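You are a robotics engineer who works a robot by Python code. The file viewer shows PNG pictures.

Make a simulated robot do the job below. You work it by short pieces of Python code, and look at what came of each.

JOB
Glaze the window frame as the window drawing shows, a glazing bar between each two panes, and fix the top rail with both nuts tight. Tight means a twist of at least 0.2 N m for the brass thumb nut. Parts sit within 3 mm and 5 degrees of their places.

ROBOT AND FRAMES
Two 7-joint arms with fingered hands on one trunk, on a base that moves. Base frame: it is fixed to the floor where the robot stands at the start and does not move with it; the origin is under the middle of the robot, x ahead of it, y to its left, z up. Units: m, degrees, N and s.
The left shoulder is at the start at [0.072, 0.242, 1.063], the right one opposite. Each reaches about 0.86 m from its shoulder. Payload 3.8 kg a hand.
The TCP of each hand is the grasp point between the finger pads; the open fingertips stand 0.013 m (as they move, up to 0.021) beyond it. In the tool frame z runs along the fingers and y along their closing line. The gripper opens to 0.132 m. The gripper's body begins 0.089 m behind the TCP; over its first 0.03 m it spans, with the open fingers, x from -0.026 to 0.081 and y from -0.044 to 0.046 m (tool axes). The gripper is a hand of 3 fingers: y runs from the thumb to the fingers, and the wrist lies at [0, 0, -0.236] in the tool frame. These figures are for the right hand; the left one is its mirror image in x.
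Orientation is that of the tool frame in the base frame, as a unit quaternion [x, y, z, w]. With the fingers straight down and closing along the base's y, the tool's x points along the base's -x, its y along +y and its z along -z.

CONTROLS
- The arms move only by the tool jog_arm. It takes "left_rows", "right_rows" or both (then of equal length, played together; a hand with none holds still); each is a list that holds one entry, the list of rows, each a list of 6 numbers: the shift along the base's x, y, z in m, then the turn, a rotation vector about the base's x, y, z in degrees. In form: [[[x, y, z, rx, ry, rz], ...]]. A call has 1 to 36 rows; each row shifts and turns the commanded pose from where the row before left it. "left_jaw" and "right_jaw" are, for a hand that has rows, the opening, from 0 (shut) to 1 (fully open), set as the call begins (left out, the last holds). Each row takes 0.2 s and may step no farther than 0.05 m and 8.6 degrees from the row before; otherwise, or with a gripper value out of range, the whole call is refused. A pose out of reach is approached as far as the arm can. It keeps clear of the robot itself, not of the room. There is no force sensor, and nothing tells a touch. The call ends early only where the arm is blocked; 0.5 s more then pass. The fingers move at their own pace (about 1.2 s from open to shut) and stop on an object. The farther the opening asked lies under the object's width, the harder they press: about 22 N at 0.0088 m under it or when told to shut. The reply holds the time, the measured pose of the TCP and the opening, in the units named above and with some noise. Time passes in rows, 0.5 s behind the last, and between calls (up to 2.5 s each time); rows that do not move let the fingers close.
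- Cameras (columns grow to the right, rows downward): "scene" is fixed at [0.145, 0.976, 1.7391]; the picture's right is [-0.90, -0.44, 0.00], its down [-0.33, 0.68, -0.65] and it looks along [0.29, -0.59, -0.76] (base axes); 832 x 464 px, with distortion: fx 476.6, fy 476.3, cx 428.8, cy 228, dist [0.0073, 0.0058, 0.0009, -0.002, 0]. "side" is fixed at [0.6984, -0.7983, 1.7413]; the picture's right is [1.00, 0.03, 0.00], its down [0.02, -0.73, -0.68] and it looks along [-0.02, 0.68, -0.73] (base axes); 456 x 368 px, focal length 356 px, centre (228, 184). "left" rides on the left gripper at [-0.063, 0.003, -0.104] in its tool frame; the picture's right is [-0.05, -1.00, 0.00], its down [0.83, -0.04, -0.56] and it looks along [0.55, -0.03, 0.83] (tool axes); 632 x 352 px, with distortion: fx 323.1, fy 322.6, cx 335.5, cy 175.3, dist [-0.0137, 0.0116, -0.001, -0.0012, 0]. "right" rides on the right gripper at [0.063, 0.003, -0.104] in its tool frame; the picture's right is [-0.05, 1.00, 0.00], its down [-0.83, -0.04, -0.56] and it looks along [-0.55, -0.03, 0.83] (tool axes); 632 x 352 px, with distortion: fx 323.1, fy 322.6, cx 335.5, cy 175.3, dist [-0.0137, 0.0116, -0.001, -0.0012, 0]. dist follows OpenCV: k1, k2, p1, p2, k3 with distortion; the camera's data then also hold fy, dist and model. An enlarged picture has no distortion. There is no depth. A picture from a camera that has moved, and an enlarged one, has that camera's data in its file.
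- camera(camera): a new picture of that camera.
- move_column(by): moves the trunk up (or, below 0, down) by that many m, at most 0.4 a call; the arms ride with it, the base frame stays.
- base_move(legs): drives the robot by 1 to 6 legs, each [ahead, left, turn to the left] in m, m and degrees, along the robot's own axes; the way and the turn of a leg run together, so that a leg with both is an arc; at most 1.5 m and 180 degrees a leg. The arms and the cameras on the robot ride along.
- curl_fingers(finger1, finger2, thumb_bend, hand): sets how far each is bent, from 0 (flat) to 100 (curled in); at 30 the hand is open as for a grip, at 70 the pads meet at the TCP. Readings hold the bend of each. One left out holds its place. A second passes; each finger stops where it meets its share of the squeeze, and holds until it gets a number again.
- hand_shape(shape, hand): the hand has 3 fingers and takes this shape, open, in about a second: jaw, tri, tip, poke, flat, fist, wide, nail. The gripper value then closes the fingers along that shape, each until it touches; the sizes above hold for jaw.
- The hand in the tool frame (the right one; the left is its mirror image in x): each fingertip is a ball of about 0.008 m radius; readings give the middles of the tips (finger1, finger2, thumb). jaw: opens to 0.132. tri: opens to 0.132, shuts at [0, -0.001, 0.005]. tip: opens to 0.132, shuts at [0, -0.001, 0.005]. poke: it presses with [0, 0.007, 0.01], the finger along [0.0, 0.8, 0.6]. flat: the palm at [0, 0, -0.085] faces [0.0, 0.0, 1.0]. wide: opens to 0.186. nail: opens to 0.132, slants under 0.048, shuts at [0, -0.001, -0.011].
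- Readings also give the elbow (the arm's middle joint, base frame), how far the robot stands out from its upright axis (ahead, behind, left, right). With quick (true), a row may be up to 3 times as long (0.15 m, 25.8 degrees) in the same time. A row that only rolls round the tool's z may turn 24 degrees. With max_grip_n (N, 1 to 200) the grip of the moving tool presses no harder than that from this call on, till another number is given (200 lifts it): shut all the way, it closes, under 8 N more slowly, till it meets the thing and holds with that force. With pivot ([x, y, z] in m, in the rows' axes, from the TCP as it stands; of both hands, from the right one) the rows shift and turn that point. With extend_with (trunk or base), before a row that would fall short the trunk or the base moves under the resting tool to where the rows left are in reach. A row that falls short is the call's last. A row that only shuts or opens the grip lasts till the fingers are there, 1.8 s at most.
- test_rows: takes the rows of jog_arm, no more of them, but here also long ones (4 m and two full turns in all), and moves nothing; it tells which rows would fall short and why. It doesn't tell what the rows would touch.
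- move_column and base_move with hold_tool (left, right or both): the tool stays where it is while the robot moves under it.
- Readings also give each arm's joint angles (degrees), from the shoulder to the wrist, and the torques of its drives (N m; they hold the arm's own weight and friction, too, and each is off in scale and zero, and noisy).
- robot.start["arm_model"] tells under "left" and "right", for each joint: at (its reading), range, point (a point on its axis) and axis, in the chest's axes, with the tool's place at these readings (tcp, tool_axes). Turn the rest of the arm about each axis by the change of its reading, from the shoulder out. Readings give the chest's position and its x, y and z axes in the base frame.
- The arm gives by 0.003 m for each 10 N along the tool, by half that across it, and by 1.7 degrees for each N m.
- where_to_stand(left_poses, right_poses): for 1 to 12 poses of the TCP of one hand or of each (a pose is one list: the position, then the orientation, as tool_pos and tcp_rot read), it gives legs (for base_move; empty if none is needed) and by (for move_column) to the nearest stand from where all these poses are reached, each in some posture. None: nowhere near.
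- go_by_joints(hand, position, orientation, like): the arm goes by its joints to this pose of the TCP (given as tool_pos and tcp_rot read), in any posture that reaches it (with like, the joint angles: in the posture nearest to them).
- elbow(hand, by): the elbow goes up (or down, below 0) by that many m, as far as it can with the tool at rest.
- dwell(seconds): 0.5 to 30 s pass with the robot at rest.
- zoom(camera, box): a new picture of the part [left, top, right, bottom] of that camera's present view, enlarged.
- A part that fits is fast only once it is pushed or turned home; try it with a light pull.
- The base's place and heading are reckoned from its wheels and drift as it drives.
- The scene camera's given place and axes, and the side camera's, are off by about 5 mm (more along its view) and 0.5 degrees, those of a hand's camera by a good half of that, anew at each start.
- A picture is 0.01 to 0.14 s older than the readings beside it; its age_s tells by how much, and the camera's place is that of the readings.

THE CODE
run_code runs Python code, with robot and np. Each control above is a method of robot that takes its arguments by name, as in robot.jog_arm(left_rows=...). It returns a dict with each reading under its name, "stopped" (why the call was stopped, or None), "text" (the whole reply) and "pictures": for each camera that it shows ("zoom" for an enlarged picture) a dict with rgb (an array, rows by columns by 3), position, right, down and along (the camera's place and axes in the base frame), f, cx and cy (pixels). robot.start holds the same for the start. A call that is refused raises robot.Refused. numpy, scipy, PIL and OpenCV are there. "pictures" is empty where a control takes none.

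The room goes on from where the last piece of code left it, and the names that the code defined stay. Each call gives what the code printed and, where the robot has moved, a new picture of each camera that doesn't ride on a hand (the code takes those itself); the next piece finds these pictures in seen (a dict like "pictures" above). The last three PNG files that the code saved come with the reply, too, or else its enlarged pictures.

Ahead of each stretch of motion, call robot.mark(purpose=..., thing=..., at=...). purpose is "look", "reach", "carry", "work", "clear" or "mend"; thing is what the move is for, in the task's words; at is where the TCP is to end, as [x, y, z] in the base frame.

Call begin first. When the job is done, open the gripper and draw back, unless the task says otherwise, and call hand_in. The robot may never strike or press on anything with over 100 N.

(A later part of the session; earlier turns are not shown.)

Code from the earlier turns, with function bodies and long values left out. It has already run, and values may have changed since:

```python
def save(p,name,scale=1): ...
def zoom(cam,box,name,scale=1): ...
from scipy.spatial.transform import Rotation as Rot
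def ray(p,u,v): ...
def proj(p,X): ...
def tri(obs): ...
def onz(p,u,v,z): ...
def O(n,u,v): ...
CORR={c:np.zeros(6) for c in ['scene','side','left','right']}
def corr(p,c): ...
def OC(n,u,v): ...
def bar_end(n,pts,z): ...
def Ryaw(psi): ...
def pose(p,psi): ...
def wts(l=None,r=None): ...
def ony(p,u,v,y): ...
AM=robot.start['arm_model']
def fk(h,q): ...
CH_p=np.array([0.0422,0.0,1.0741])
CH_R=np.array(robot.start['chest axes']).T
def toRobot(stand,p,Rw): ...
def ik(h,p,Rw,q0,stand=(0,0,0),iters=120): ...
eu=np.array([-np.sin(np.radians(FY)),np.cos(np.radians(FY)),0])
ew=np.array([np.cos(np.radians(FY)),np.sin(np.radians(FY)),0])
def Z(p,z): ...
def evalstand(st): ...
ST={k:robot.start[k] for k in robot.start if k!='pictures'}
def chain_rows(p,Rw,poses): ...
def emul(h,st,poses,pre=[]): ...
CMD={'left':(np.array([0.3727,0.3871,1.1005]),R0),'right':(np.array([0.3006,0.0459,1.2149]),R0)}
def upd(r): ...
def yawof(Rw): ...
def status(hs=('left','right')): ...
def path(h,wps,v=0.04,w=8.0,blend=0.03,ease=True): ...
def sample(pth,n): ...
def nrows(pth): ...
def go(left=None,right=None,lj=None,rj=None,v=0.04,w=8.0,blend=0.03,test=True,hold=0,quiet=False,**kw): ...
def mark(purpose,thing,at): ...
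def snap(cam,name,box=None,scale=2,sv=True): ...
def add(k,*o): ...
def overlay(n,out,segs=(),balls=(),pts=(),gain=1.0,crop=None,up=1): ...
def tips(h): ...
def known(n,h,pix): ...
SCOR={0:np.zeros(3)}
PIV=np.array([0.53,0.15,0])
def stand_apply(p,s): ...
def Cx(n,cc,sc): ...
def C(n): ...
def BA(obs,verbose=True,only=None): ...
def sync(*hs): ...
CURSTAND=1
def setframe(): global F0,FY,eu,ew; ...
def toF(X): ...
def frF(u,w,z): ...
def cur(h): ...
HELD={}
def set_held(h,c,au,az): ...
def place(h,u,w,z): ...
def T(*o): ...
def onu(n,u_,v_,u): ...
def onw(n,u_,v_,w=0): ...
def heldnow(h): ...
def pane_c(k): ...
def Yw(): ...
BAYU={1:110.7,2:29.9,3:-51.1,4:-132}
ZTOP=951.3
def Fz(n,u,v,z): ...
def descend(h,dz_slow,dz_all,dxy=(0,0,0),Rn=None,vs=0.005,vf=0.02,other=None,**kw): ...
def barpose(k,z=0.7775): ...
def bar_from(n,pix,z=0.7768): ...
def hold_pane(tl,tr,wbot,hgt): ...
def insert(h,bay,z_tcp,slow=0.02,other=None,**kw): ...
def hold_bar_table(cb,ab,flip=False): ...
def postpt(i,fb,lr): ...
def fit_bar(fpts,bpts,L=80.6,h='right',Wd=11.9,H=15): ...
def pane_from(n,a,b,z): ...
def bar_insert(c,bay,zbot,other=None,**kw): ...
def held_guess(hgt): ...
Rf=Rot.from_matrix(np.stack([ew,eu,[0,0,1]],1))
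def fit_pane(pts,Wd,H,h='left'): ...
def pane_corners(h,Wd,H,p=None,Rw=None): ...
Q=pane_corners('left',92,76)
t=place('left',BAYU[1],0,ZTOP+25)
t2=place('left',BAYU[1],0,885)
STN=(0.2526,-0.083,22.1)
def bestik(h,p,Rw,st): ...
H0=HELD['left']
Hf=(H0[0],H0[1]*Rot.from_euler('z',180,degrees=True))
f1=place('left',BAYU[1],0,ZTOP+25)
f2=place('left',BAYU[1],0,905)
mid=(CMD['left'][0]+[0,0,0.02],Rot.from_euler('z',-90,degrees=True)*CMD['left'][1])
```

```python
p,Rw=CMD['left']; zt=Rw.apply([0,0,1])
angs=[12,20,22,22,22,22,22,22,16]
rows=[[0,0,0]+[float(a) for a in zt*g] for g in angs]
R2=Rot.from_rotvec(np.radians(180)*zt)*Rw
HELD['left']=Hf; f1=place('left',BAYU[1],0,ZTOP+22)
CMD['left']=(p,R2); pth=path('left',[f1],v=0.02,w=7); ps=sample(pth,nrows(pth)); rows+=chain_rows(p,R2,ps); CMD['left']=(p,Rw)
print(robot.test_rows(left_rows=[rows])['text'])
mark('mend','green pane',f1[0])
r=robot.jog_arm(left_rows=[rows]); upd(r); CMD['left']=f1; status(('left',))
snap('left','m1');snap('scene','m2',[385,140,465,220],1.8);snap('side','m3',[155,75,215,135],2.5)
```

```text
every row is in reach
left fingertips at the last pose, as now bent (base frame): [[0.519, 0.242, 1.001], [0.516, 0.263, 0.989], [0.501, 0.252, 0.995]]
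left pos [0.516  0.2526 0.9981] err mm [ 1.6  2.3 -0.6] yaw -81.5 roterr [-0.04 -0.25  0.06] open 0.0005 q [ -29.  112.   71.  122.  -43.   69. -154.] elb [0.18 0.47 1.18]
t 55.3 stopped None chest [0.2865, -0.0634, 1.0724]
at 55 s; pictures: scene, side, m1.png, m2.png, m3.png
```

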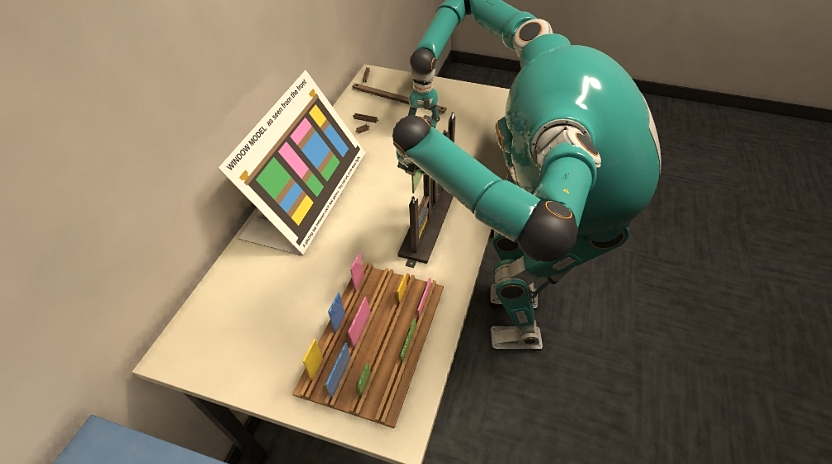

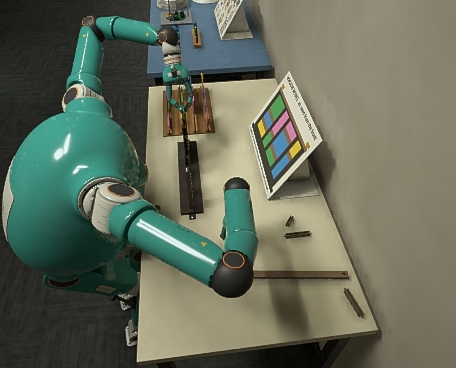

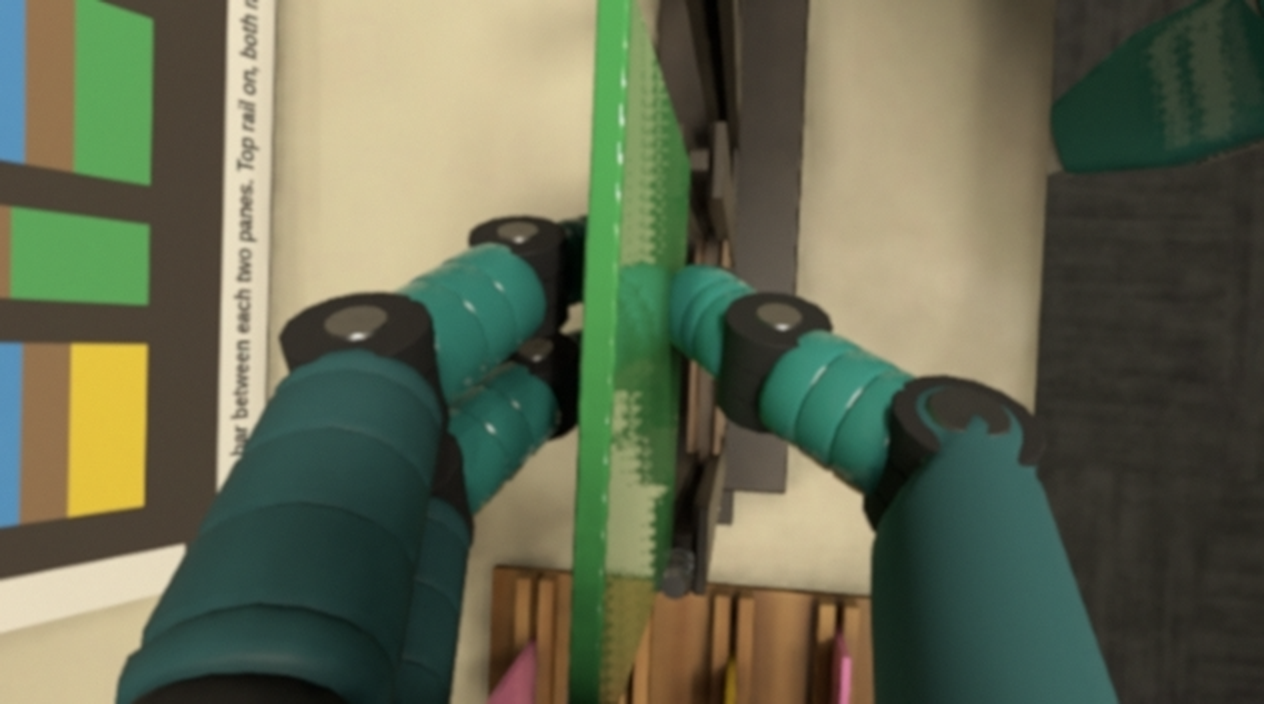

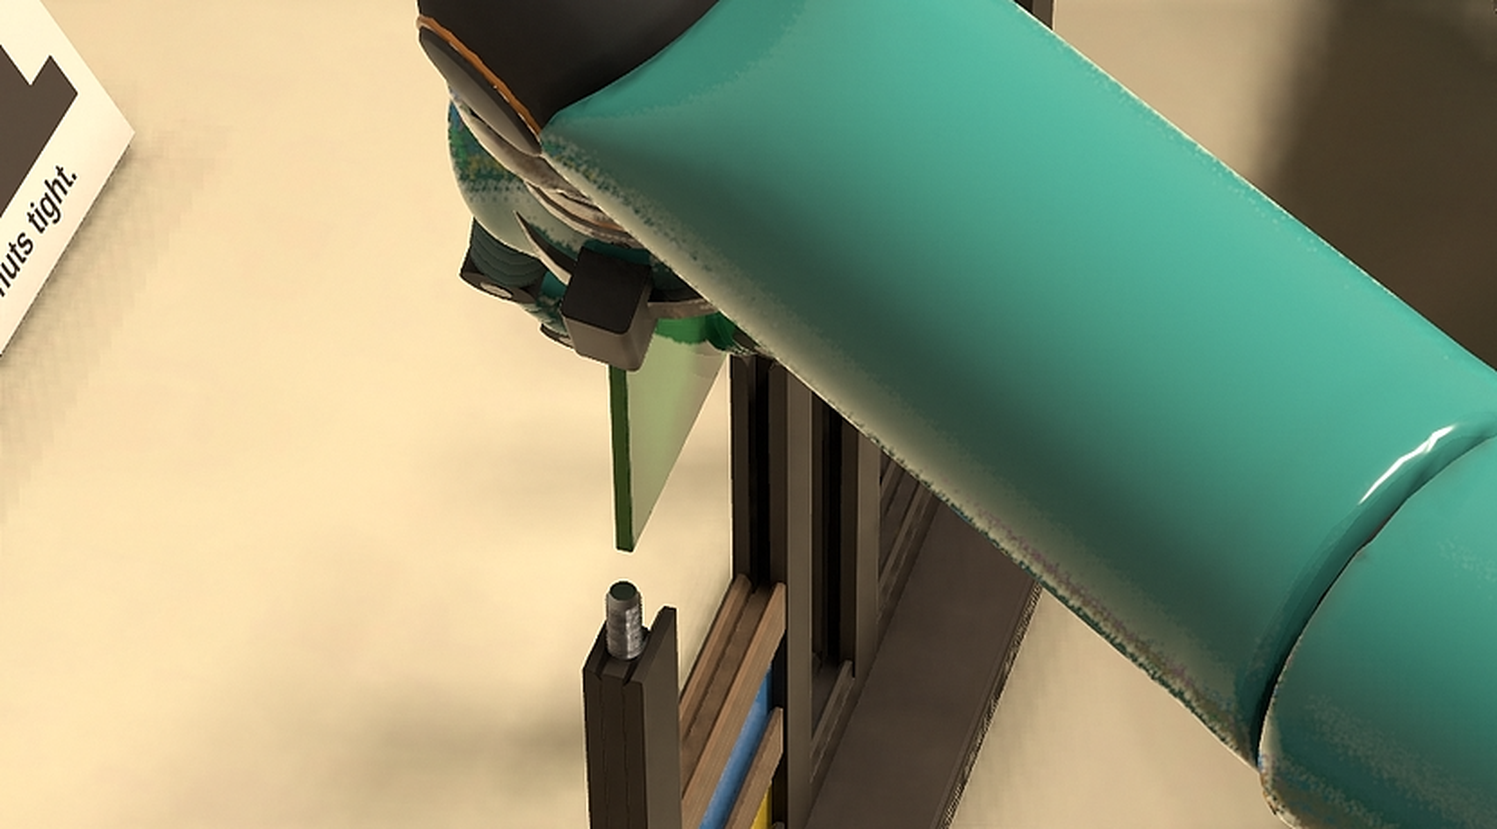

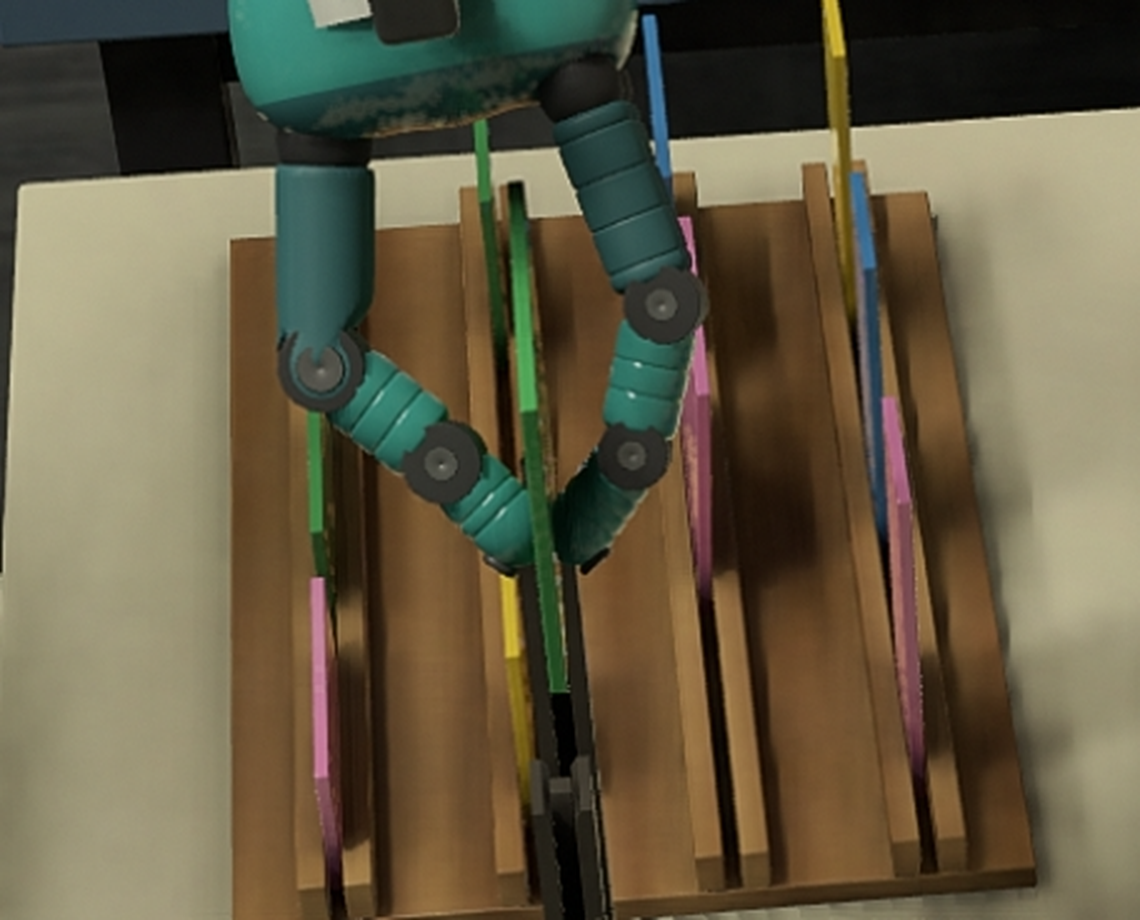

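```python
c=fit_pane([('m2',625,550,(1,0)),('m3',516,182,(1,1)),('m3',528,411,(-1,1)),('m3',558,691,(-1,0))],92,76)
CMD['left']=cur('left'); t=place('left',BAYU[1],0,ZTOP+3)
mark('mend','green pane',t[0])
go(left=[(Z(t[0],t[0][2]+0.012),t[1]),t],v=0.012,blend=0.002)
snap('left','m1',[230,40,470,320],2);snap('scene','m2',[395,170,445,215],1.8);snap('side','m3',[160,85,210,135],2.5)
```

```text
cam shift [0. 0. 0.] rms 0.12 bottom centre [112.95   1.96 973.69] rot(w,u,z) [ 0.19  0.18 -0.43] in tool [21.2 -2.9 15.3]
left pos [0.5127 0.2497 0.9776] err mm [-1.7 -0.5 -1.1] yaw -81.6 roterr [ 0.07  0.25 -0.54] open 0.0005 q [ -30.  112.   69.  124.  -45.   66. -155.] elb [0.18 0.47 1.17]
t 56.1 stopped None chest [0.2865, -0.0633, 1.0724]
at 56 s; pictures: scene, side, m1.png, m2.png, m3.png
```

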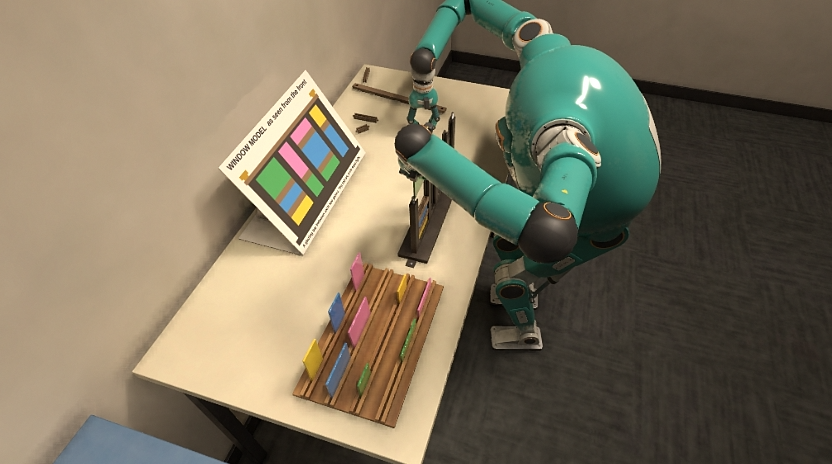

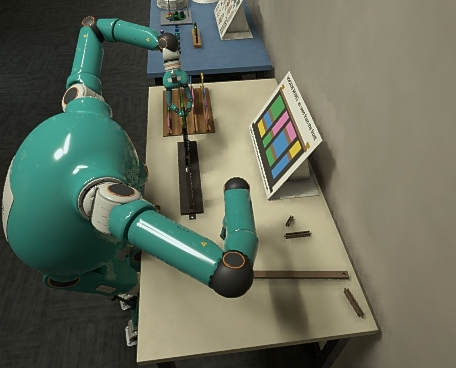

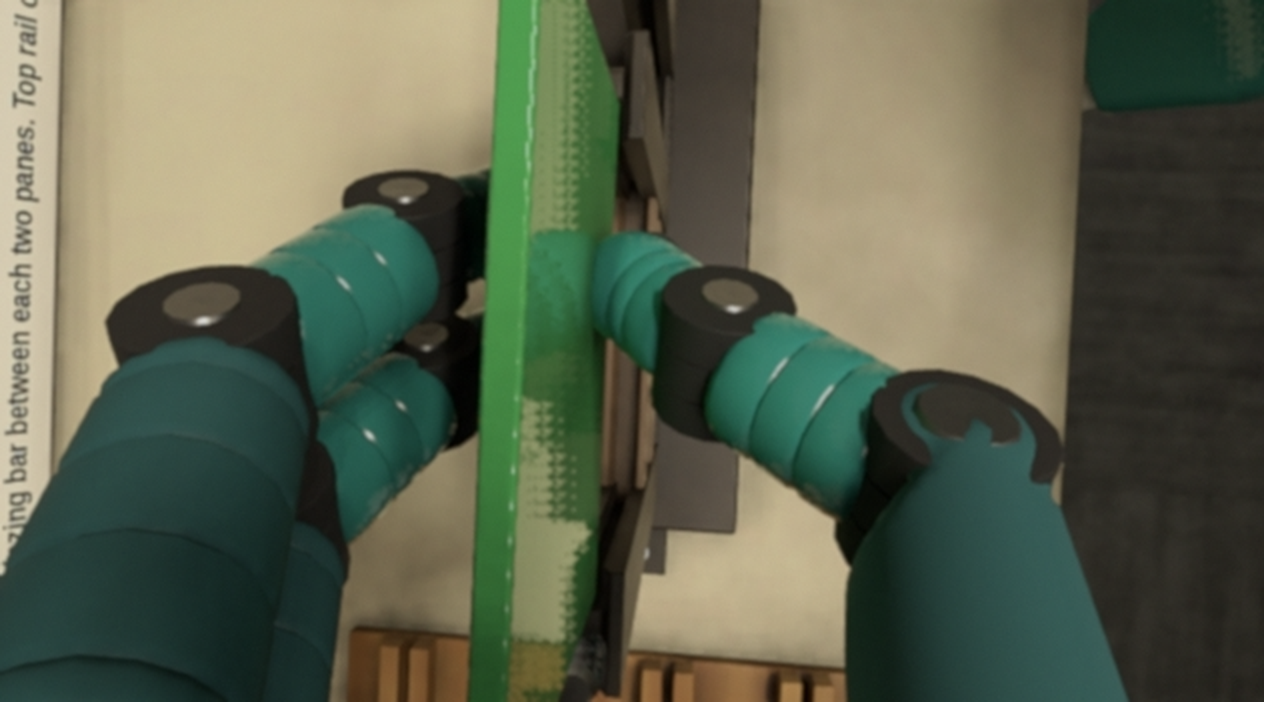

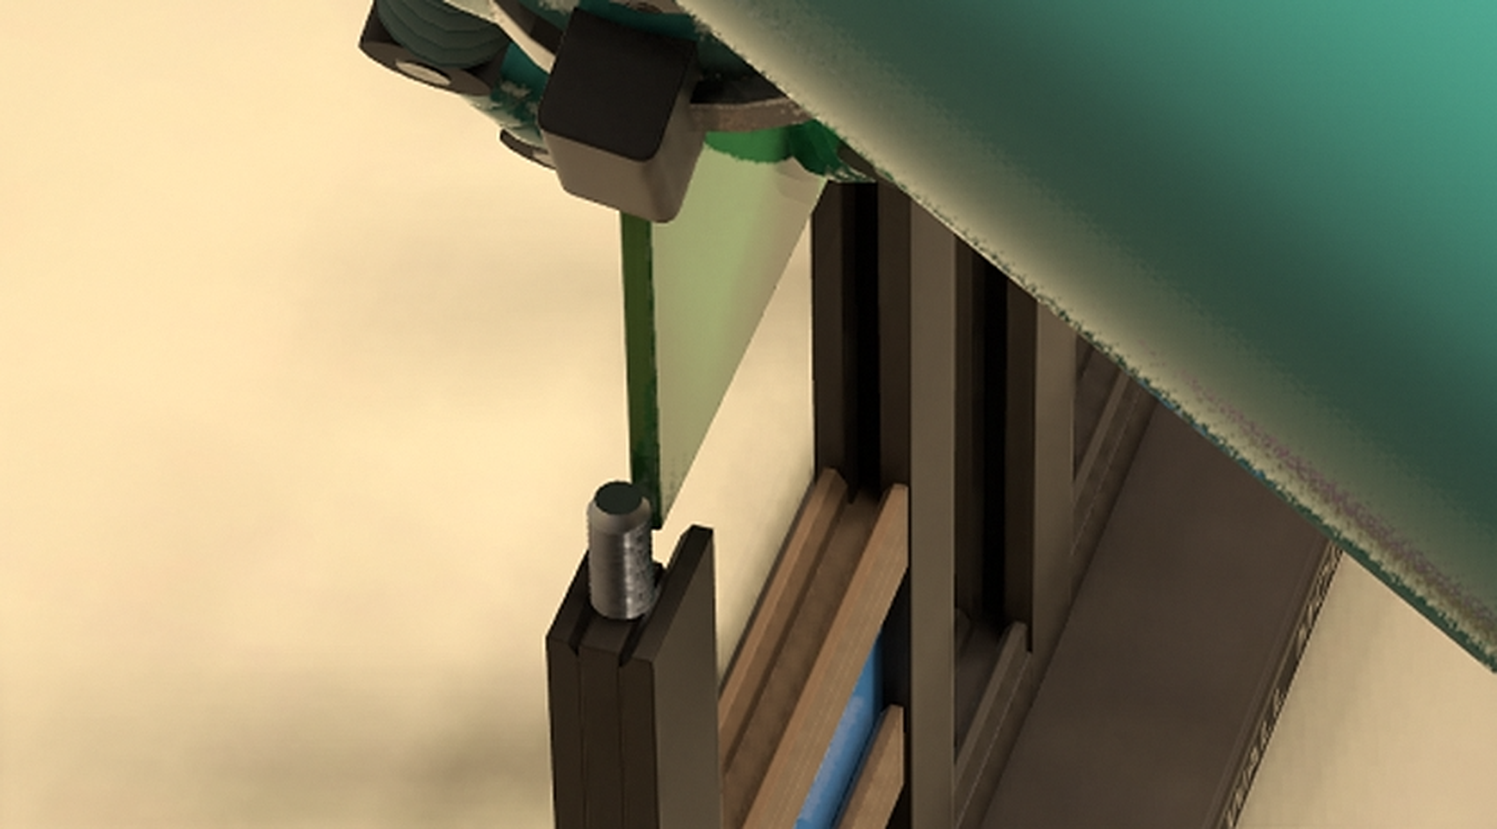

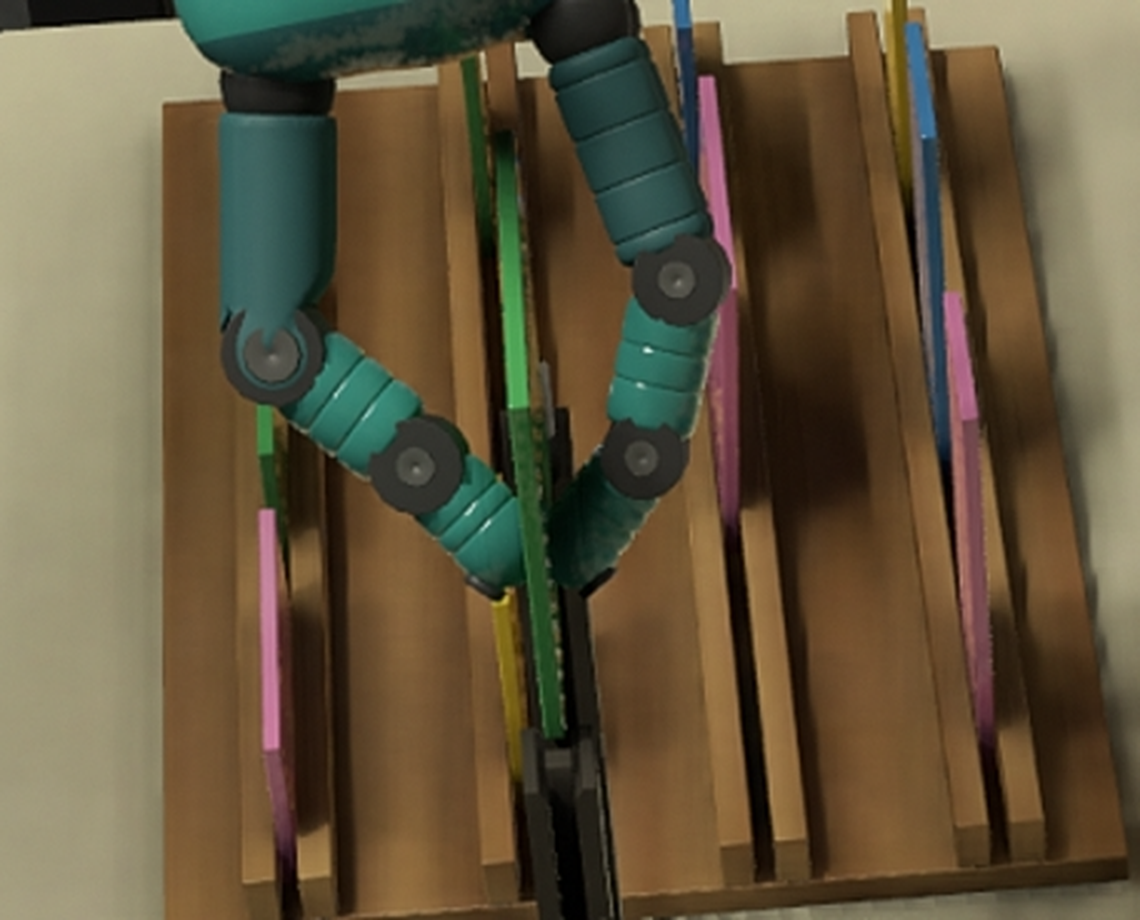

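```python
c=fit_pane([('m2',647,527,(1,0)),('m3',504,132,(1,1)),('m3',518,408,(-1,1)),('m3',553,739,(-1,0))],92,76)
zb=c[2]
print('posts',Fz('m1',650,32,ZTOP/1e3),Fz('m1',641,137,ZTOP/1e3),Fz('m1',626,571,ZTOP/1e3),Fz('m1',620,696,ZTOP/1e3))
print('pane',Fz('m1',620,105,zb),Fz('m1',597,595,zb))
print('check p2 in side',toF(onu('m3',558,757,60)),'stud in scene',toF(onu('m2',620,497,166.9)))
```

```text
cam shift [0. 0. 0.] rms 0.33 bottom centre [110.26  -0.18 953.85] rot(w,u,z) [ 0.09  0.11 -0.61] in tool [20.7 -1.2 15.1]
posts [ 50.6208  -6.2334 951.3   ] [ 70.154   -5.3478 951.3   ] [152.166   -5.8432 951.3   ] [176.2046  -5.6681 951.3   ]
pane [ 64.9077  -1.3885 953.8506] [156.2949  -0.7404 953.8506]
check p2 in side [ 60.      -0.0817 952.3801] stud in scene [166.9     -0.0857 969.7295]
at 56 s; pictures: none, as the robot has not moved
```

```python
mark('mend','green pane',CMD['left'][0]-[0,0,0.015])
descend('left',0.015,0.015,dxy=eu*0.00045+ew*0.0002,vs=0.004)
snap('scene','m2',[395,170,445,215],1.8);snap('side','m3',[160,85,210,135],2.5)
```

```text
left pos [0.5141 0.2495 0.9641] err mm [-0.4 -1.1  0.4] yaw -81.6 roterr [ 0.08  0.28 -0.46] open 0.0003 q [ -31.  112.   68.  124.  -46.   64. -156.] elb [0.18 0.47 1.17]
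t 57.2 stopped None chest [0.2865, -0.0633, 1.0724]
[5.49, 4.04, 6.1, -1.18, 0.33, -0.44, -0.27]
at 57 s; pictures: scene, side, m2.png, m3.png
```

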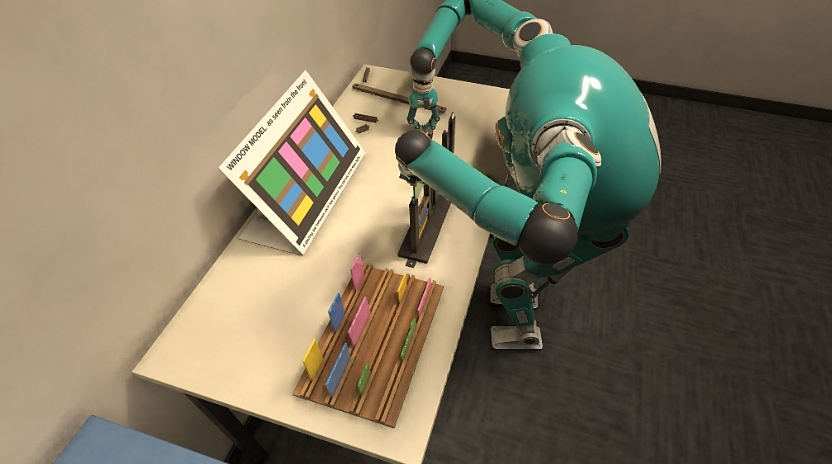

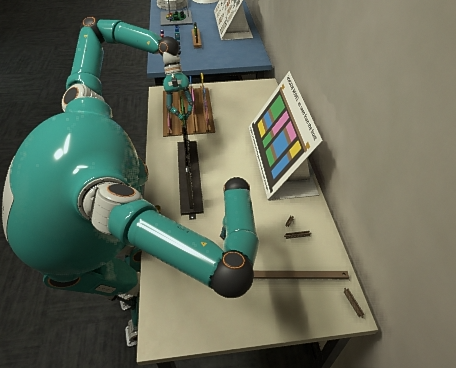

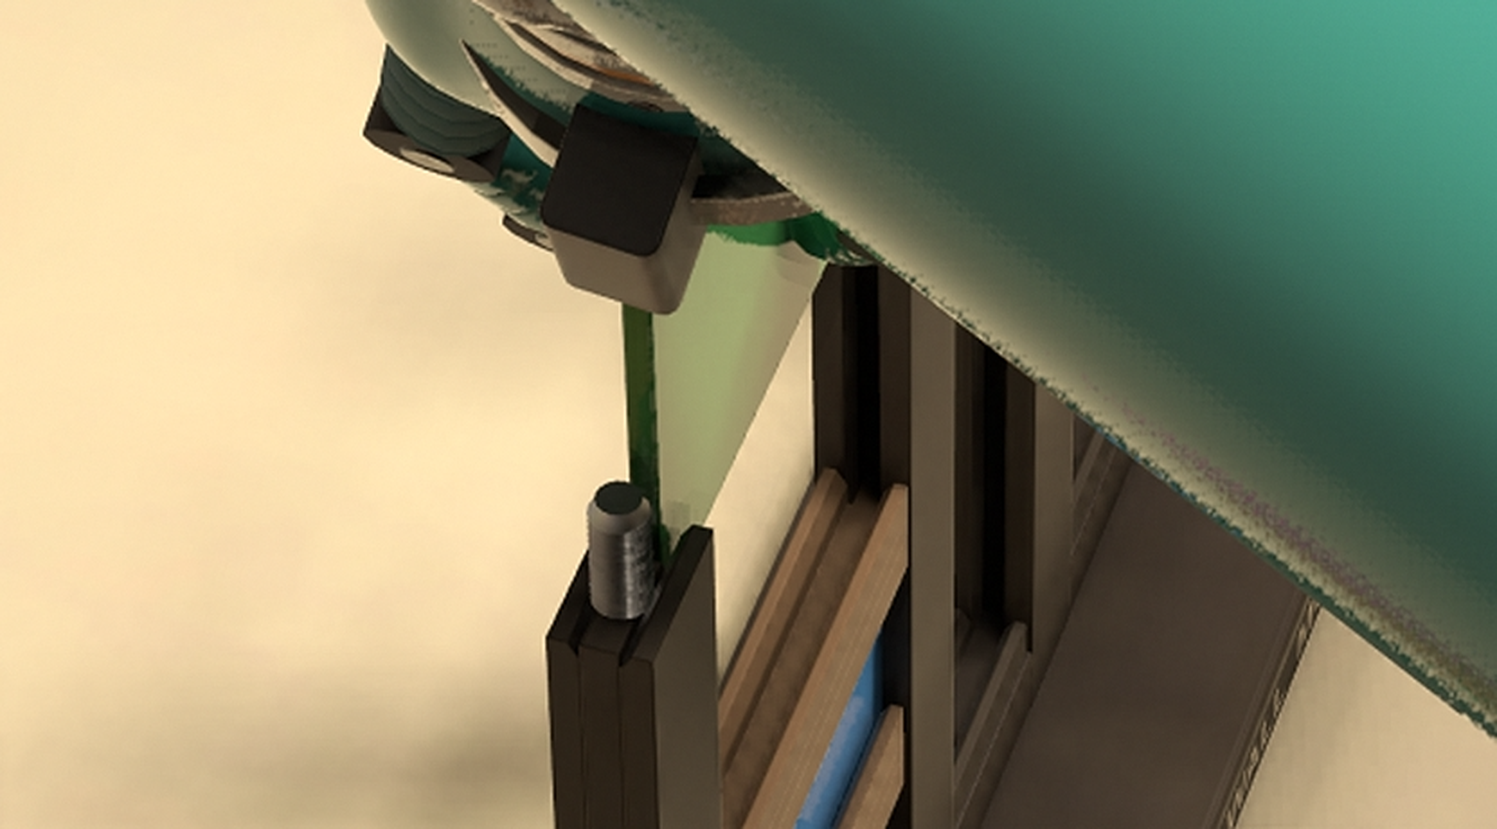

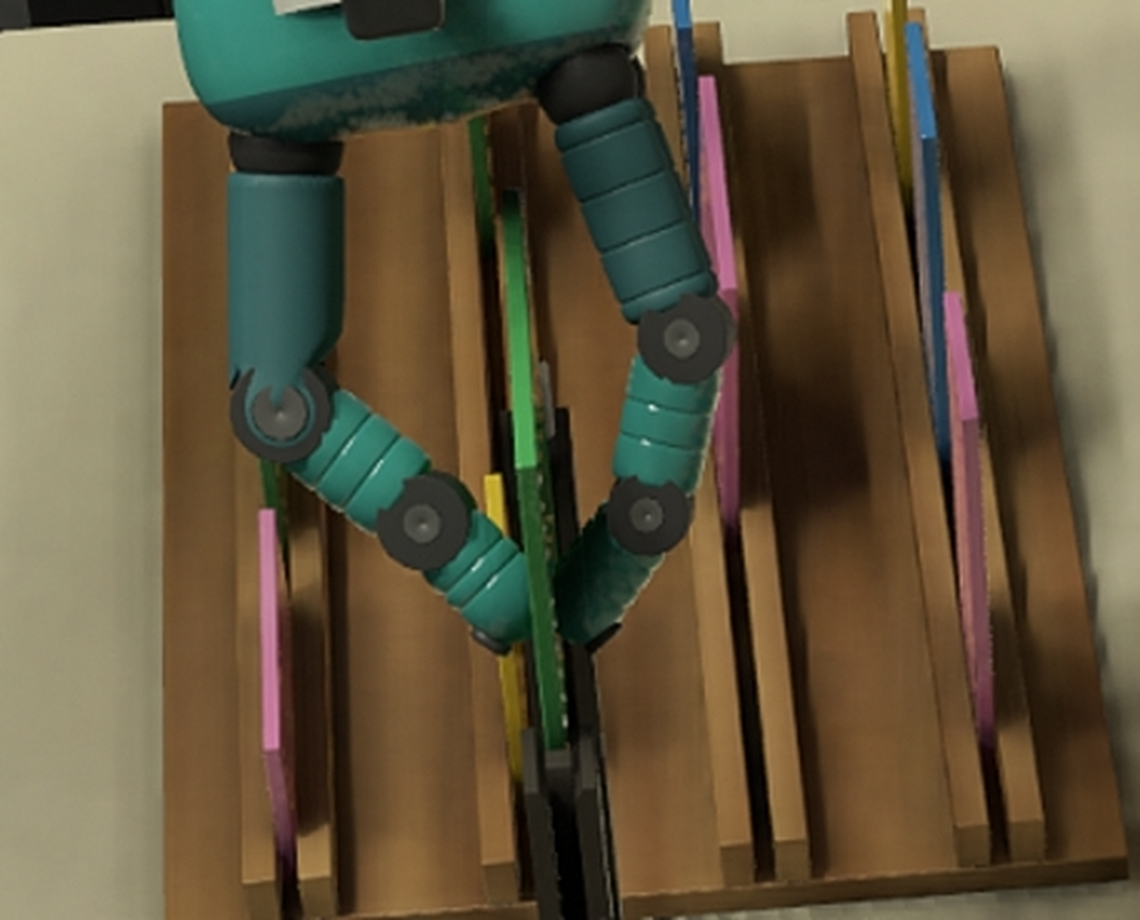

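```python
mark('carry','green pane',CMD['left'][0]-[0,0,0.037])
go(left=[(CMD['left'][0]-[0,0,0.037],CMD['left'][1])],v=0.014)
mark('clear','green pane',CMD['left'][0])
go(left=[],lj=0.16,quiet=True)
snap('scene','m2',[385,170,465,250],1.8);snap('side','m3',[160,95,210,145],2.5)
```

```text
left pos [0.5146 0.2502 0.927 ] err mm [ 0.1 -0.4  0.3] yaw -81.6 roterr [ 0.15  0.17 -0.51] open 0.0003 q [ -34.  112.   63.  126.  -49.   57. -159.] elb [0.18 0.47 1.17]
t 58.4 stopped None chest [0.2864, -0.0633, 1.0724]
at 60 s; pictures: scene, side, m2.png, m3.png
```

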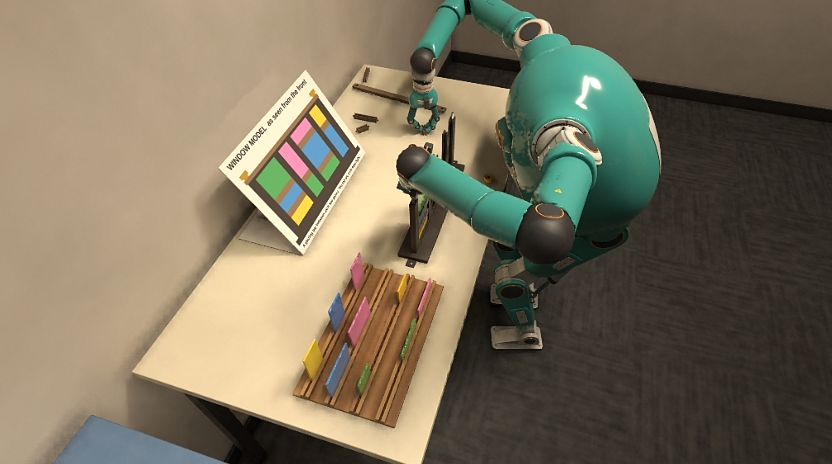

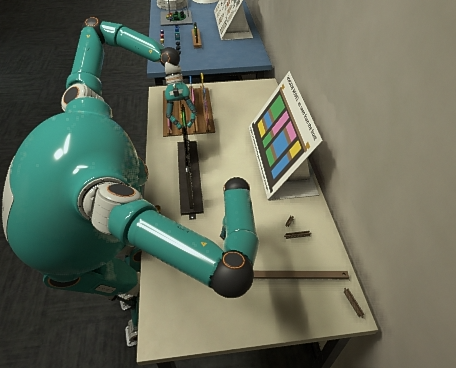

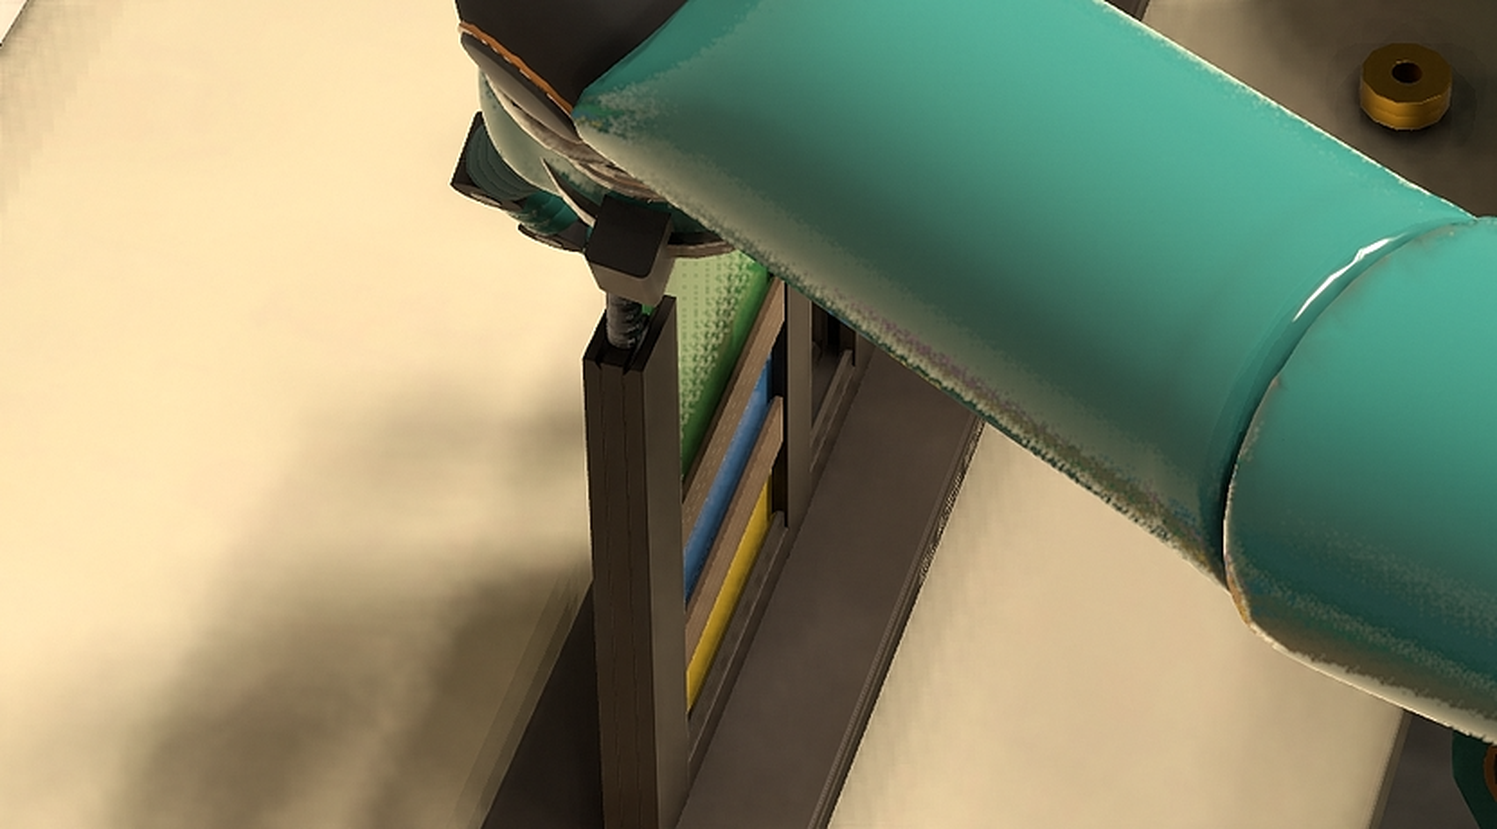

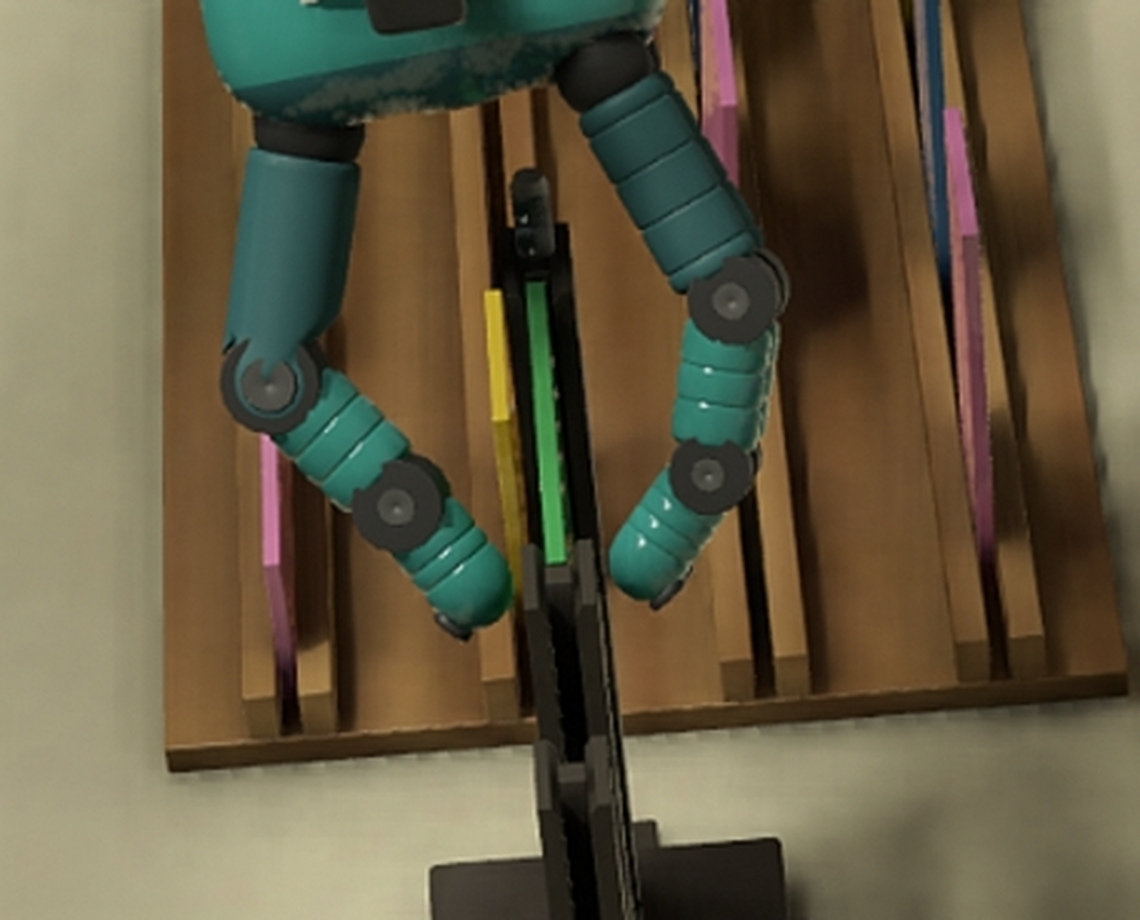

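```python
print(toF(onu('m3',536,283,156.7)),toF(onu('m3',555,563,64.7)))
pl,Rl=CMD['left']; pb=pane_c('green2')
W1=[(pl+[0,0,0.075],Rl),([0.48,0.42,1.0],Ryaw(-10)),([0.45,0.58,0.97],Ryaw(60)),(Z(pb,0.92),Yw()),(Z(pb,0.86),Yw())]
pth=path('left',W1); ps=sample(pth,nrows(pth)); print(len(ps))
more=[(Z(pb,0.82),Yw()),(Z(pb,0.95),Yw()),(frF(180,0,1040),Yw()),(frF(30,0,1040),Yw()),(frF(-51,0,1040),Yw()),(frF(-132,0,1060),Yw())]
print(robot.test_rows(left_rows=[chain_rows(*CMD['left'],ps+more)])['text'])
```

```text
[156.7     -0.5527 951.4572] [ 64.7     -0.5662 951.2205]
28
left hand would fall short: row 33, 34 (row 33: joint 2 at its end (1 is at the shoulder); short by 0.056 m and 0.0 degrees; another posture of the arm reaches the last pose; with extend_with the robot looks for a place from which the rows are in reach)
left fingertips at the last pose, as now bent (base frame): [[0.522, 0.031, 1.055], [0.526, 0.007, 1.055], [0.562, 0.025, 1.056]]
at 60 s; pictures: scene, side
```

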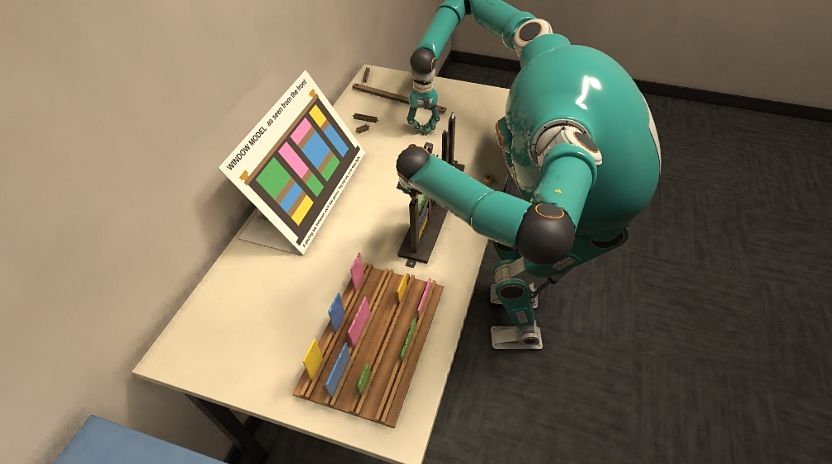

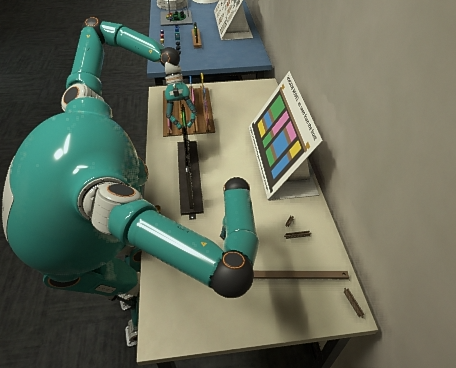

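```python
def fkw(h,q,st=STN):
    x,Rm,pts,_=fk(h,q); Rz=Rot.from_euler('z',st[2],degrees=True); o=np.array([st[0],st[1],0])
    return Rz.apply(CH_R@x+CH_p)+o, Rz*Rot.from_matrix(CH_R@Rm), Rz.apply(pts@CH_R.T+CH_p)+o
print(fkw('left',ST['left_joint angles'])[0],cur('left')[0])
qa,e,_=ik('left',pl+[0,0,0.085],Rl,ST['left_joint angles'],STN,iters=15); print(qa.round(),e)
for zt in (0.95,):
    qb,e,el=ik('left',Z(pb,zt),Yw(),[100,88,-70,70,-75,90,-30],STN,iters=15); print(qb.round(),e,el)
    for s in np.linspace(0,1,11):
        x,Rw,pts=fkw('left',qa+(qb-qa)*s); print(x.round(3),toF(x).round(),Rw.apply([0,0,1]).round(2),pts[3].round(2))
```

```text
[0.5132 0.2486 0.928 ] [0.5145 0.2502 0.9272]
[ -26.  112.   71.  121.  -42.   70. -153.] 3.384547426053942e-16
[ 98. 105. -71.  66. -76.  95. -27.] 2.399918729857416e-16 [0.2111 0.4808 1.1554]
[0.515 0.251 1.012] [ 102.   -0. 1012.] [ 0.2  -0.51 -0.84] [0.18 0.47 1.18]
[0.53  0.301 1.007] [ 149.   23. 1007.] [ 0.25 -0.45 -0.86] [0.18 0.47 1.18]
[0.54  0.353 1.002] [ 199.   40. 1002.] [ 0.28 -0.38 -0.88] [0.18 0.47 1.17]
[0.543 0.405 0.996] [250.  51. 996.] [ 0.29 -0.31 -0.9 ] [0.18 0.47 1.17]
[0.541 0.455 0.988] [300.  56. 988.] [ 0.29 -0.25 -0.92] [0.18 0.47 1.16]
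[0.533 0.502 0.98 ] [347.  56. 980.] [ 0.28 -0.2  -0.94] [0.18 0.47 1.16]
[0.521 0.545 0.97 ] [392.  50. 970.] [ 0.25 -0.15 -0.96] [0.19 0.48 1.15]
[0.505 0.584 0.961] [433.  40. 961.] [ 0.2  -0.1  -0.97] [0.19 0.48 1.15]
[0.485 0.619 0.954] [470.  26. 954.] [ 0.14 -0.06 -0.99] [0.2  0.48 1.15]
[0.462 0.65  0.95 ] [504.   7. 950.] [ 0.08 -0.03 -1.  ] [0.2  0.48 1.15]
[0.435 0.677 0.95 ] [535. -15. 950.] [-0.  0. -1.] [0.21 0.48 1.16]
at 60 s; pictures: none, as the robot has not moved
```

```python
def W2R(p,Rw):
    s=SCOR[CURSTAND]; Rz=Rot.from_rotvec([0,0,s[2]]); return Rz.inv().apply(np.array(p)-PIV-np.array([s[0],s[1],0]))+PIV,Rz.inv()*Rw
def byjoints(h,p,Rw,like):
    p2,R2=W2R(p,Rw); r=robot.go_by_joints(hand=h,position=[float(a) for a in p2],orientation=[float(a) for a in R2.as_quat()],like=[float(a) for a in like]); upd(r); CMD[h]=(np.array(p,float),Rw); status((h,)); return r
mark('clear','green pane',pl+[0,0,0.085])
go(left=[(pl+[0,0,0.085],Rl)],v=0.035,quiet=True)
mark('reach','green pane',Z(pb,0.86))
qb,e,el=ik('left',Z(pb,0.93),Yw(),[100,88,-70,70,-75,90,-30],STN,iters=15); print(qb.round())
byjoints('left',Z(pb,0.93),Yw(),[100,92,-70,66,-78,92,-27])
print(robot.test_rows(left_rows=[chain_rows(*CMD['left'],more)])['text'])
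go(left=[(Z(pb,0.858),Yw())],v=0.03)
snap('left','k6',[170,0,520,280],2)
```

```text
[ 95. 105. -72.  67. -75.  91. -27.]
left pos [0.4358 0.6766 0.9294] err mm [ 1.1 -0.3 -0.6] yaw 98.6 roterr [-0.24 -0.1  -0.03] open 0.022 q [ 93. 105. -69.  68. -75.  91. -26.] elb [0.2  0.48 1.15]
t 65.8 stopped None chest [0.2863, -0.0633, 1.0728]
every row is in reach
left fingertips at the last pose, as now bent (base frame): [[0.522, 0.032, 1.055], [0.526, 0.008, 1.055], [0.562, 0.026, 1.056]]
left pos [0.4345 0.6756 0.858 ] err mm [-0.2 -1.3 -0. ] yaw 98.5 roterr [-0.07 -0.09 -0.2 ] open 0.022 q [ 84. 104. -73.  71. -71.  79. -26.] elb [0.2  0.49 1.14]
t 67.0 stopped None chest [0.2863, -0.0633, 1.0728]
at 67 s; pictures: scene, side, k6.png
```

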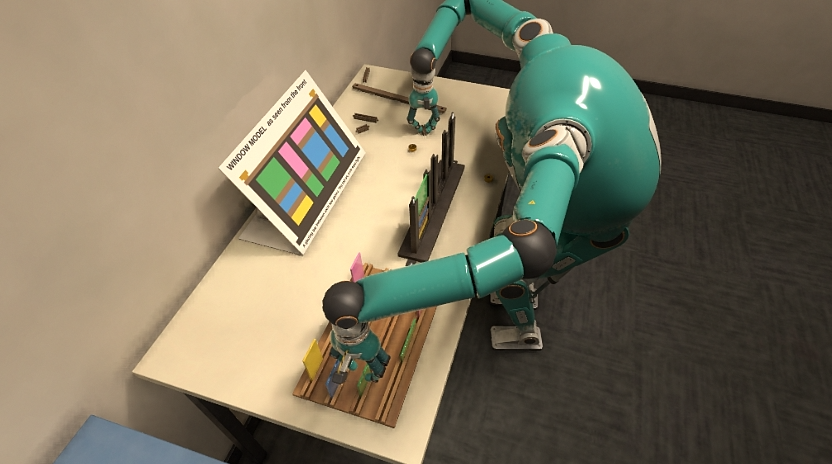

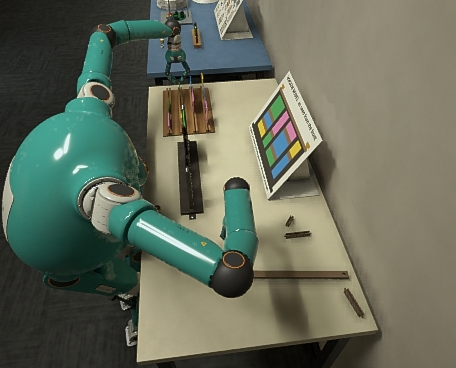

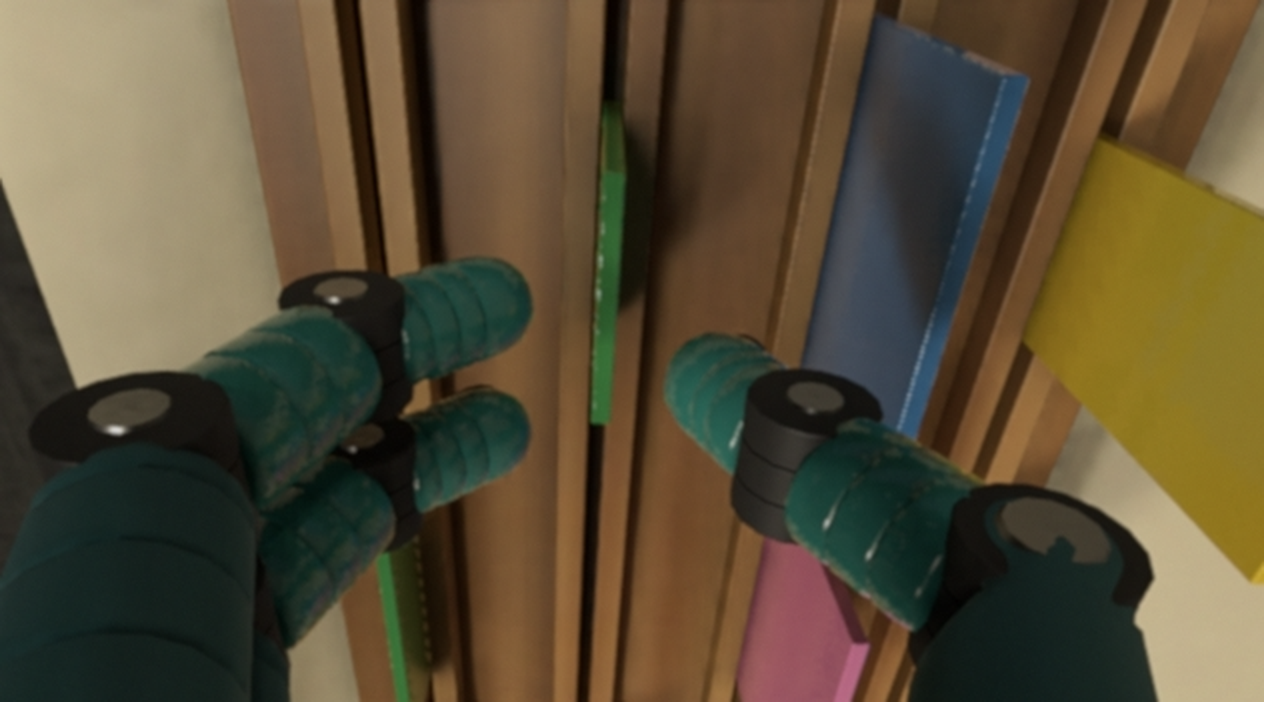

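```python
pb,ap=pane_from('k6',(613,172),(600,423),0.8284)
def pick_pane(pb,name):
    sync('left'); g=Z(pb,pb[2]-0.008); mark('reach',name,g)
    go(left=[(g,Yw())],v=0.016,quiet=True); go(left=[],lj=0,max_grip_n=14)
def carry_pane(hgt,bay,name,above=10,right=None,**kw):
    held_guess(hgt); t=place('left',BAYU[bay],0,ZTOP+above); pl=CMD['left'][0]
    zc=max(0.9693+0.012+(hgt-8)/1000,t[0][2]+0.012); z1=0.885+(hgt-8)/1000
    u0=toF(pl)[0]; w0=toF(pl)[1]
    mark('carry',name,t[0])
    return go(left=[(Z(pl,z1),Yw()),(frF(min(u0-30,245),w0*0.3,zc*1000),Yw()),(frF(BAYU[bay]+12,0,zc*1000),t[1]),(Z(t[0],t[0][2]+0.008),t[1]),t],right=right,blend=0.016,**kw)
def look_pane(bay,hgt):
    c=frF(BAYU[bay],0,ZTOP+hgt/2)
    a=proj(corr(robot.start['pictures']['scene'],CORR['scene']),c)[0]; b=proj(corr(robot.start['pictures']['side'],CORR['side']),c)[0]
    s=30+hgt*0.12; snap('left','j1',[200,0,480,260],2); snap('scene','j2',[a[0]-s,a[1]-s,a[0]+s,a[1]+s],1.8); s=22+hgt*0.06; snap('side','j3',[b[0]-s,b[1]-s,b[0]+s,b[1]+s],2.5)
PANE_TOP=(np.array([0,0.0006,-0.008]),Yw().inv()*Rf*Rot.from_rotvec([0,np.radians(-3.5),0]))
pick_pane(pb,'green pane')
carry_pane(59,2,'green pane')
look_pane(2,59)
```

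```text
pane [0.434  0.6765 0.8284] len 50.3 ang 98.8
left pos [0.4327 0.6796 0.8217] err mm [-1.4  3.1  1.3] yaw 98.5 roterr [-0.07 -0.09 -0.2 ] open 0.0005 q [ 81. 103. -74.  70. -70.  74. -27.] elb [0.21 0.49 1.13]
t 69.7 stopped None chest [0.2863, -0.0633, 1.0728]
left pos [0.5251 0.1808 1.0116] err mm [-0.7  0.9 -0.7] yaw 98.6 roterr [ 0.02 -0.   -0.03] open 0.0 q [120.  69. -56. 126. -60. 103.  77.] elb [0.4  0.44 1.17]
t 73.8 stopped None chest [0.2864, -0.0632, 1.0726]
at 74 s; pictures: scene, side, j1.png, j2.png, j3.png
```

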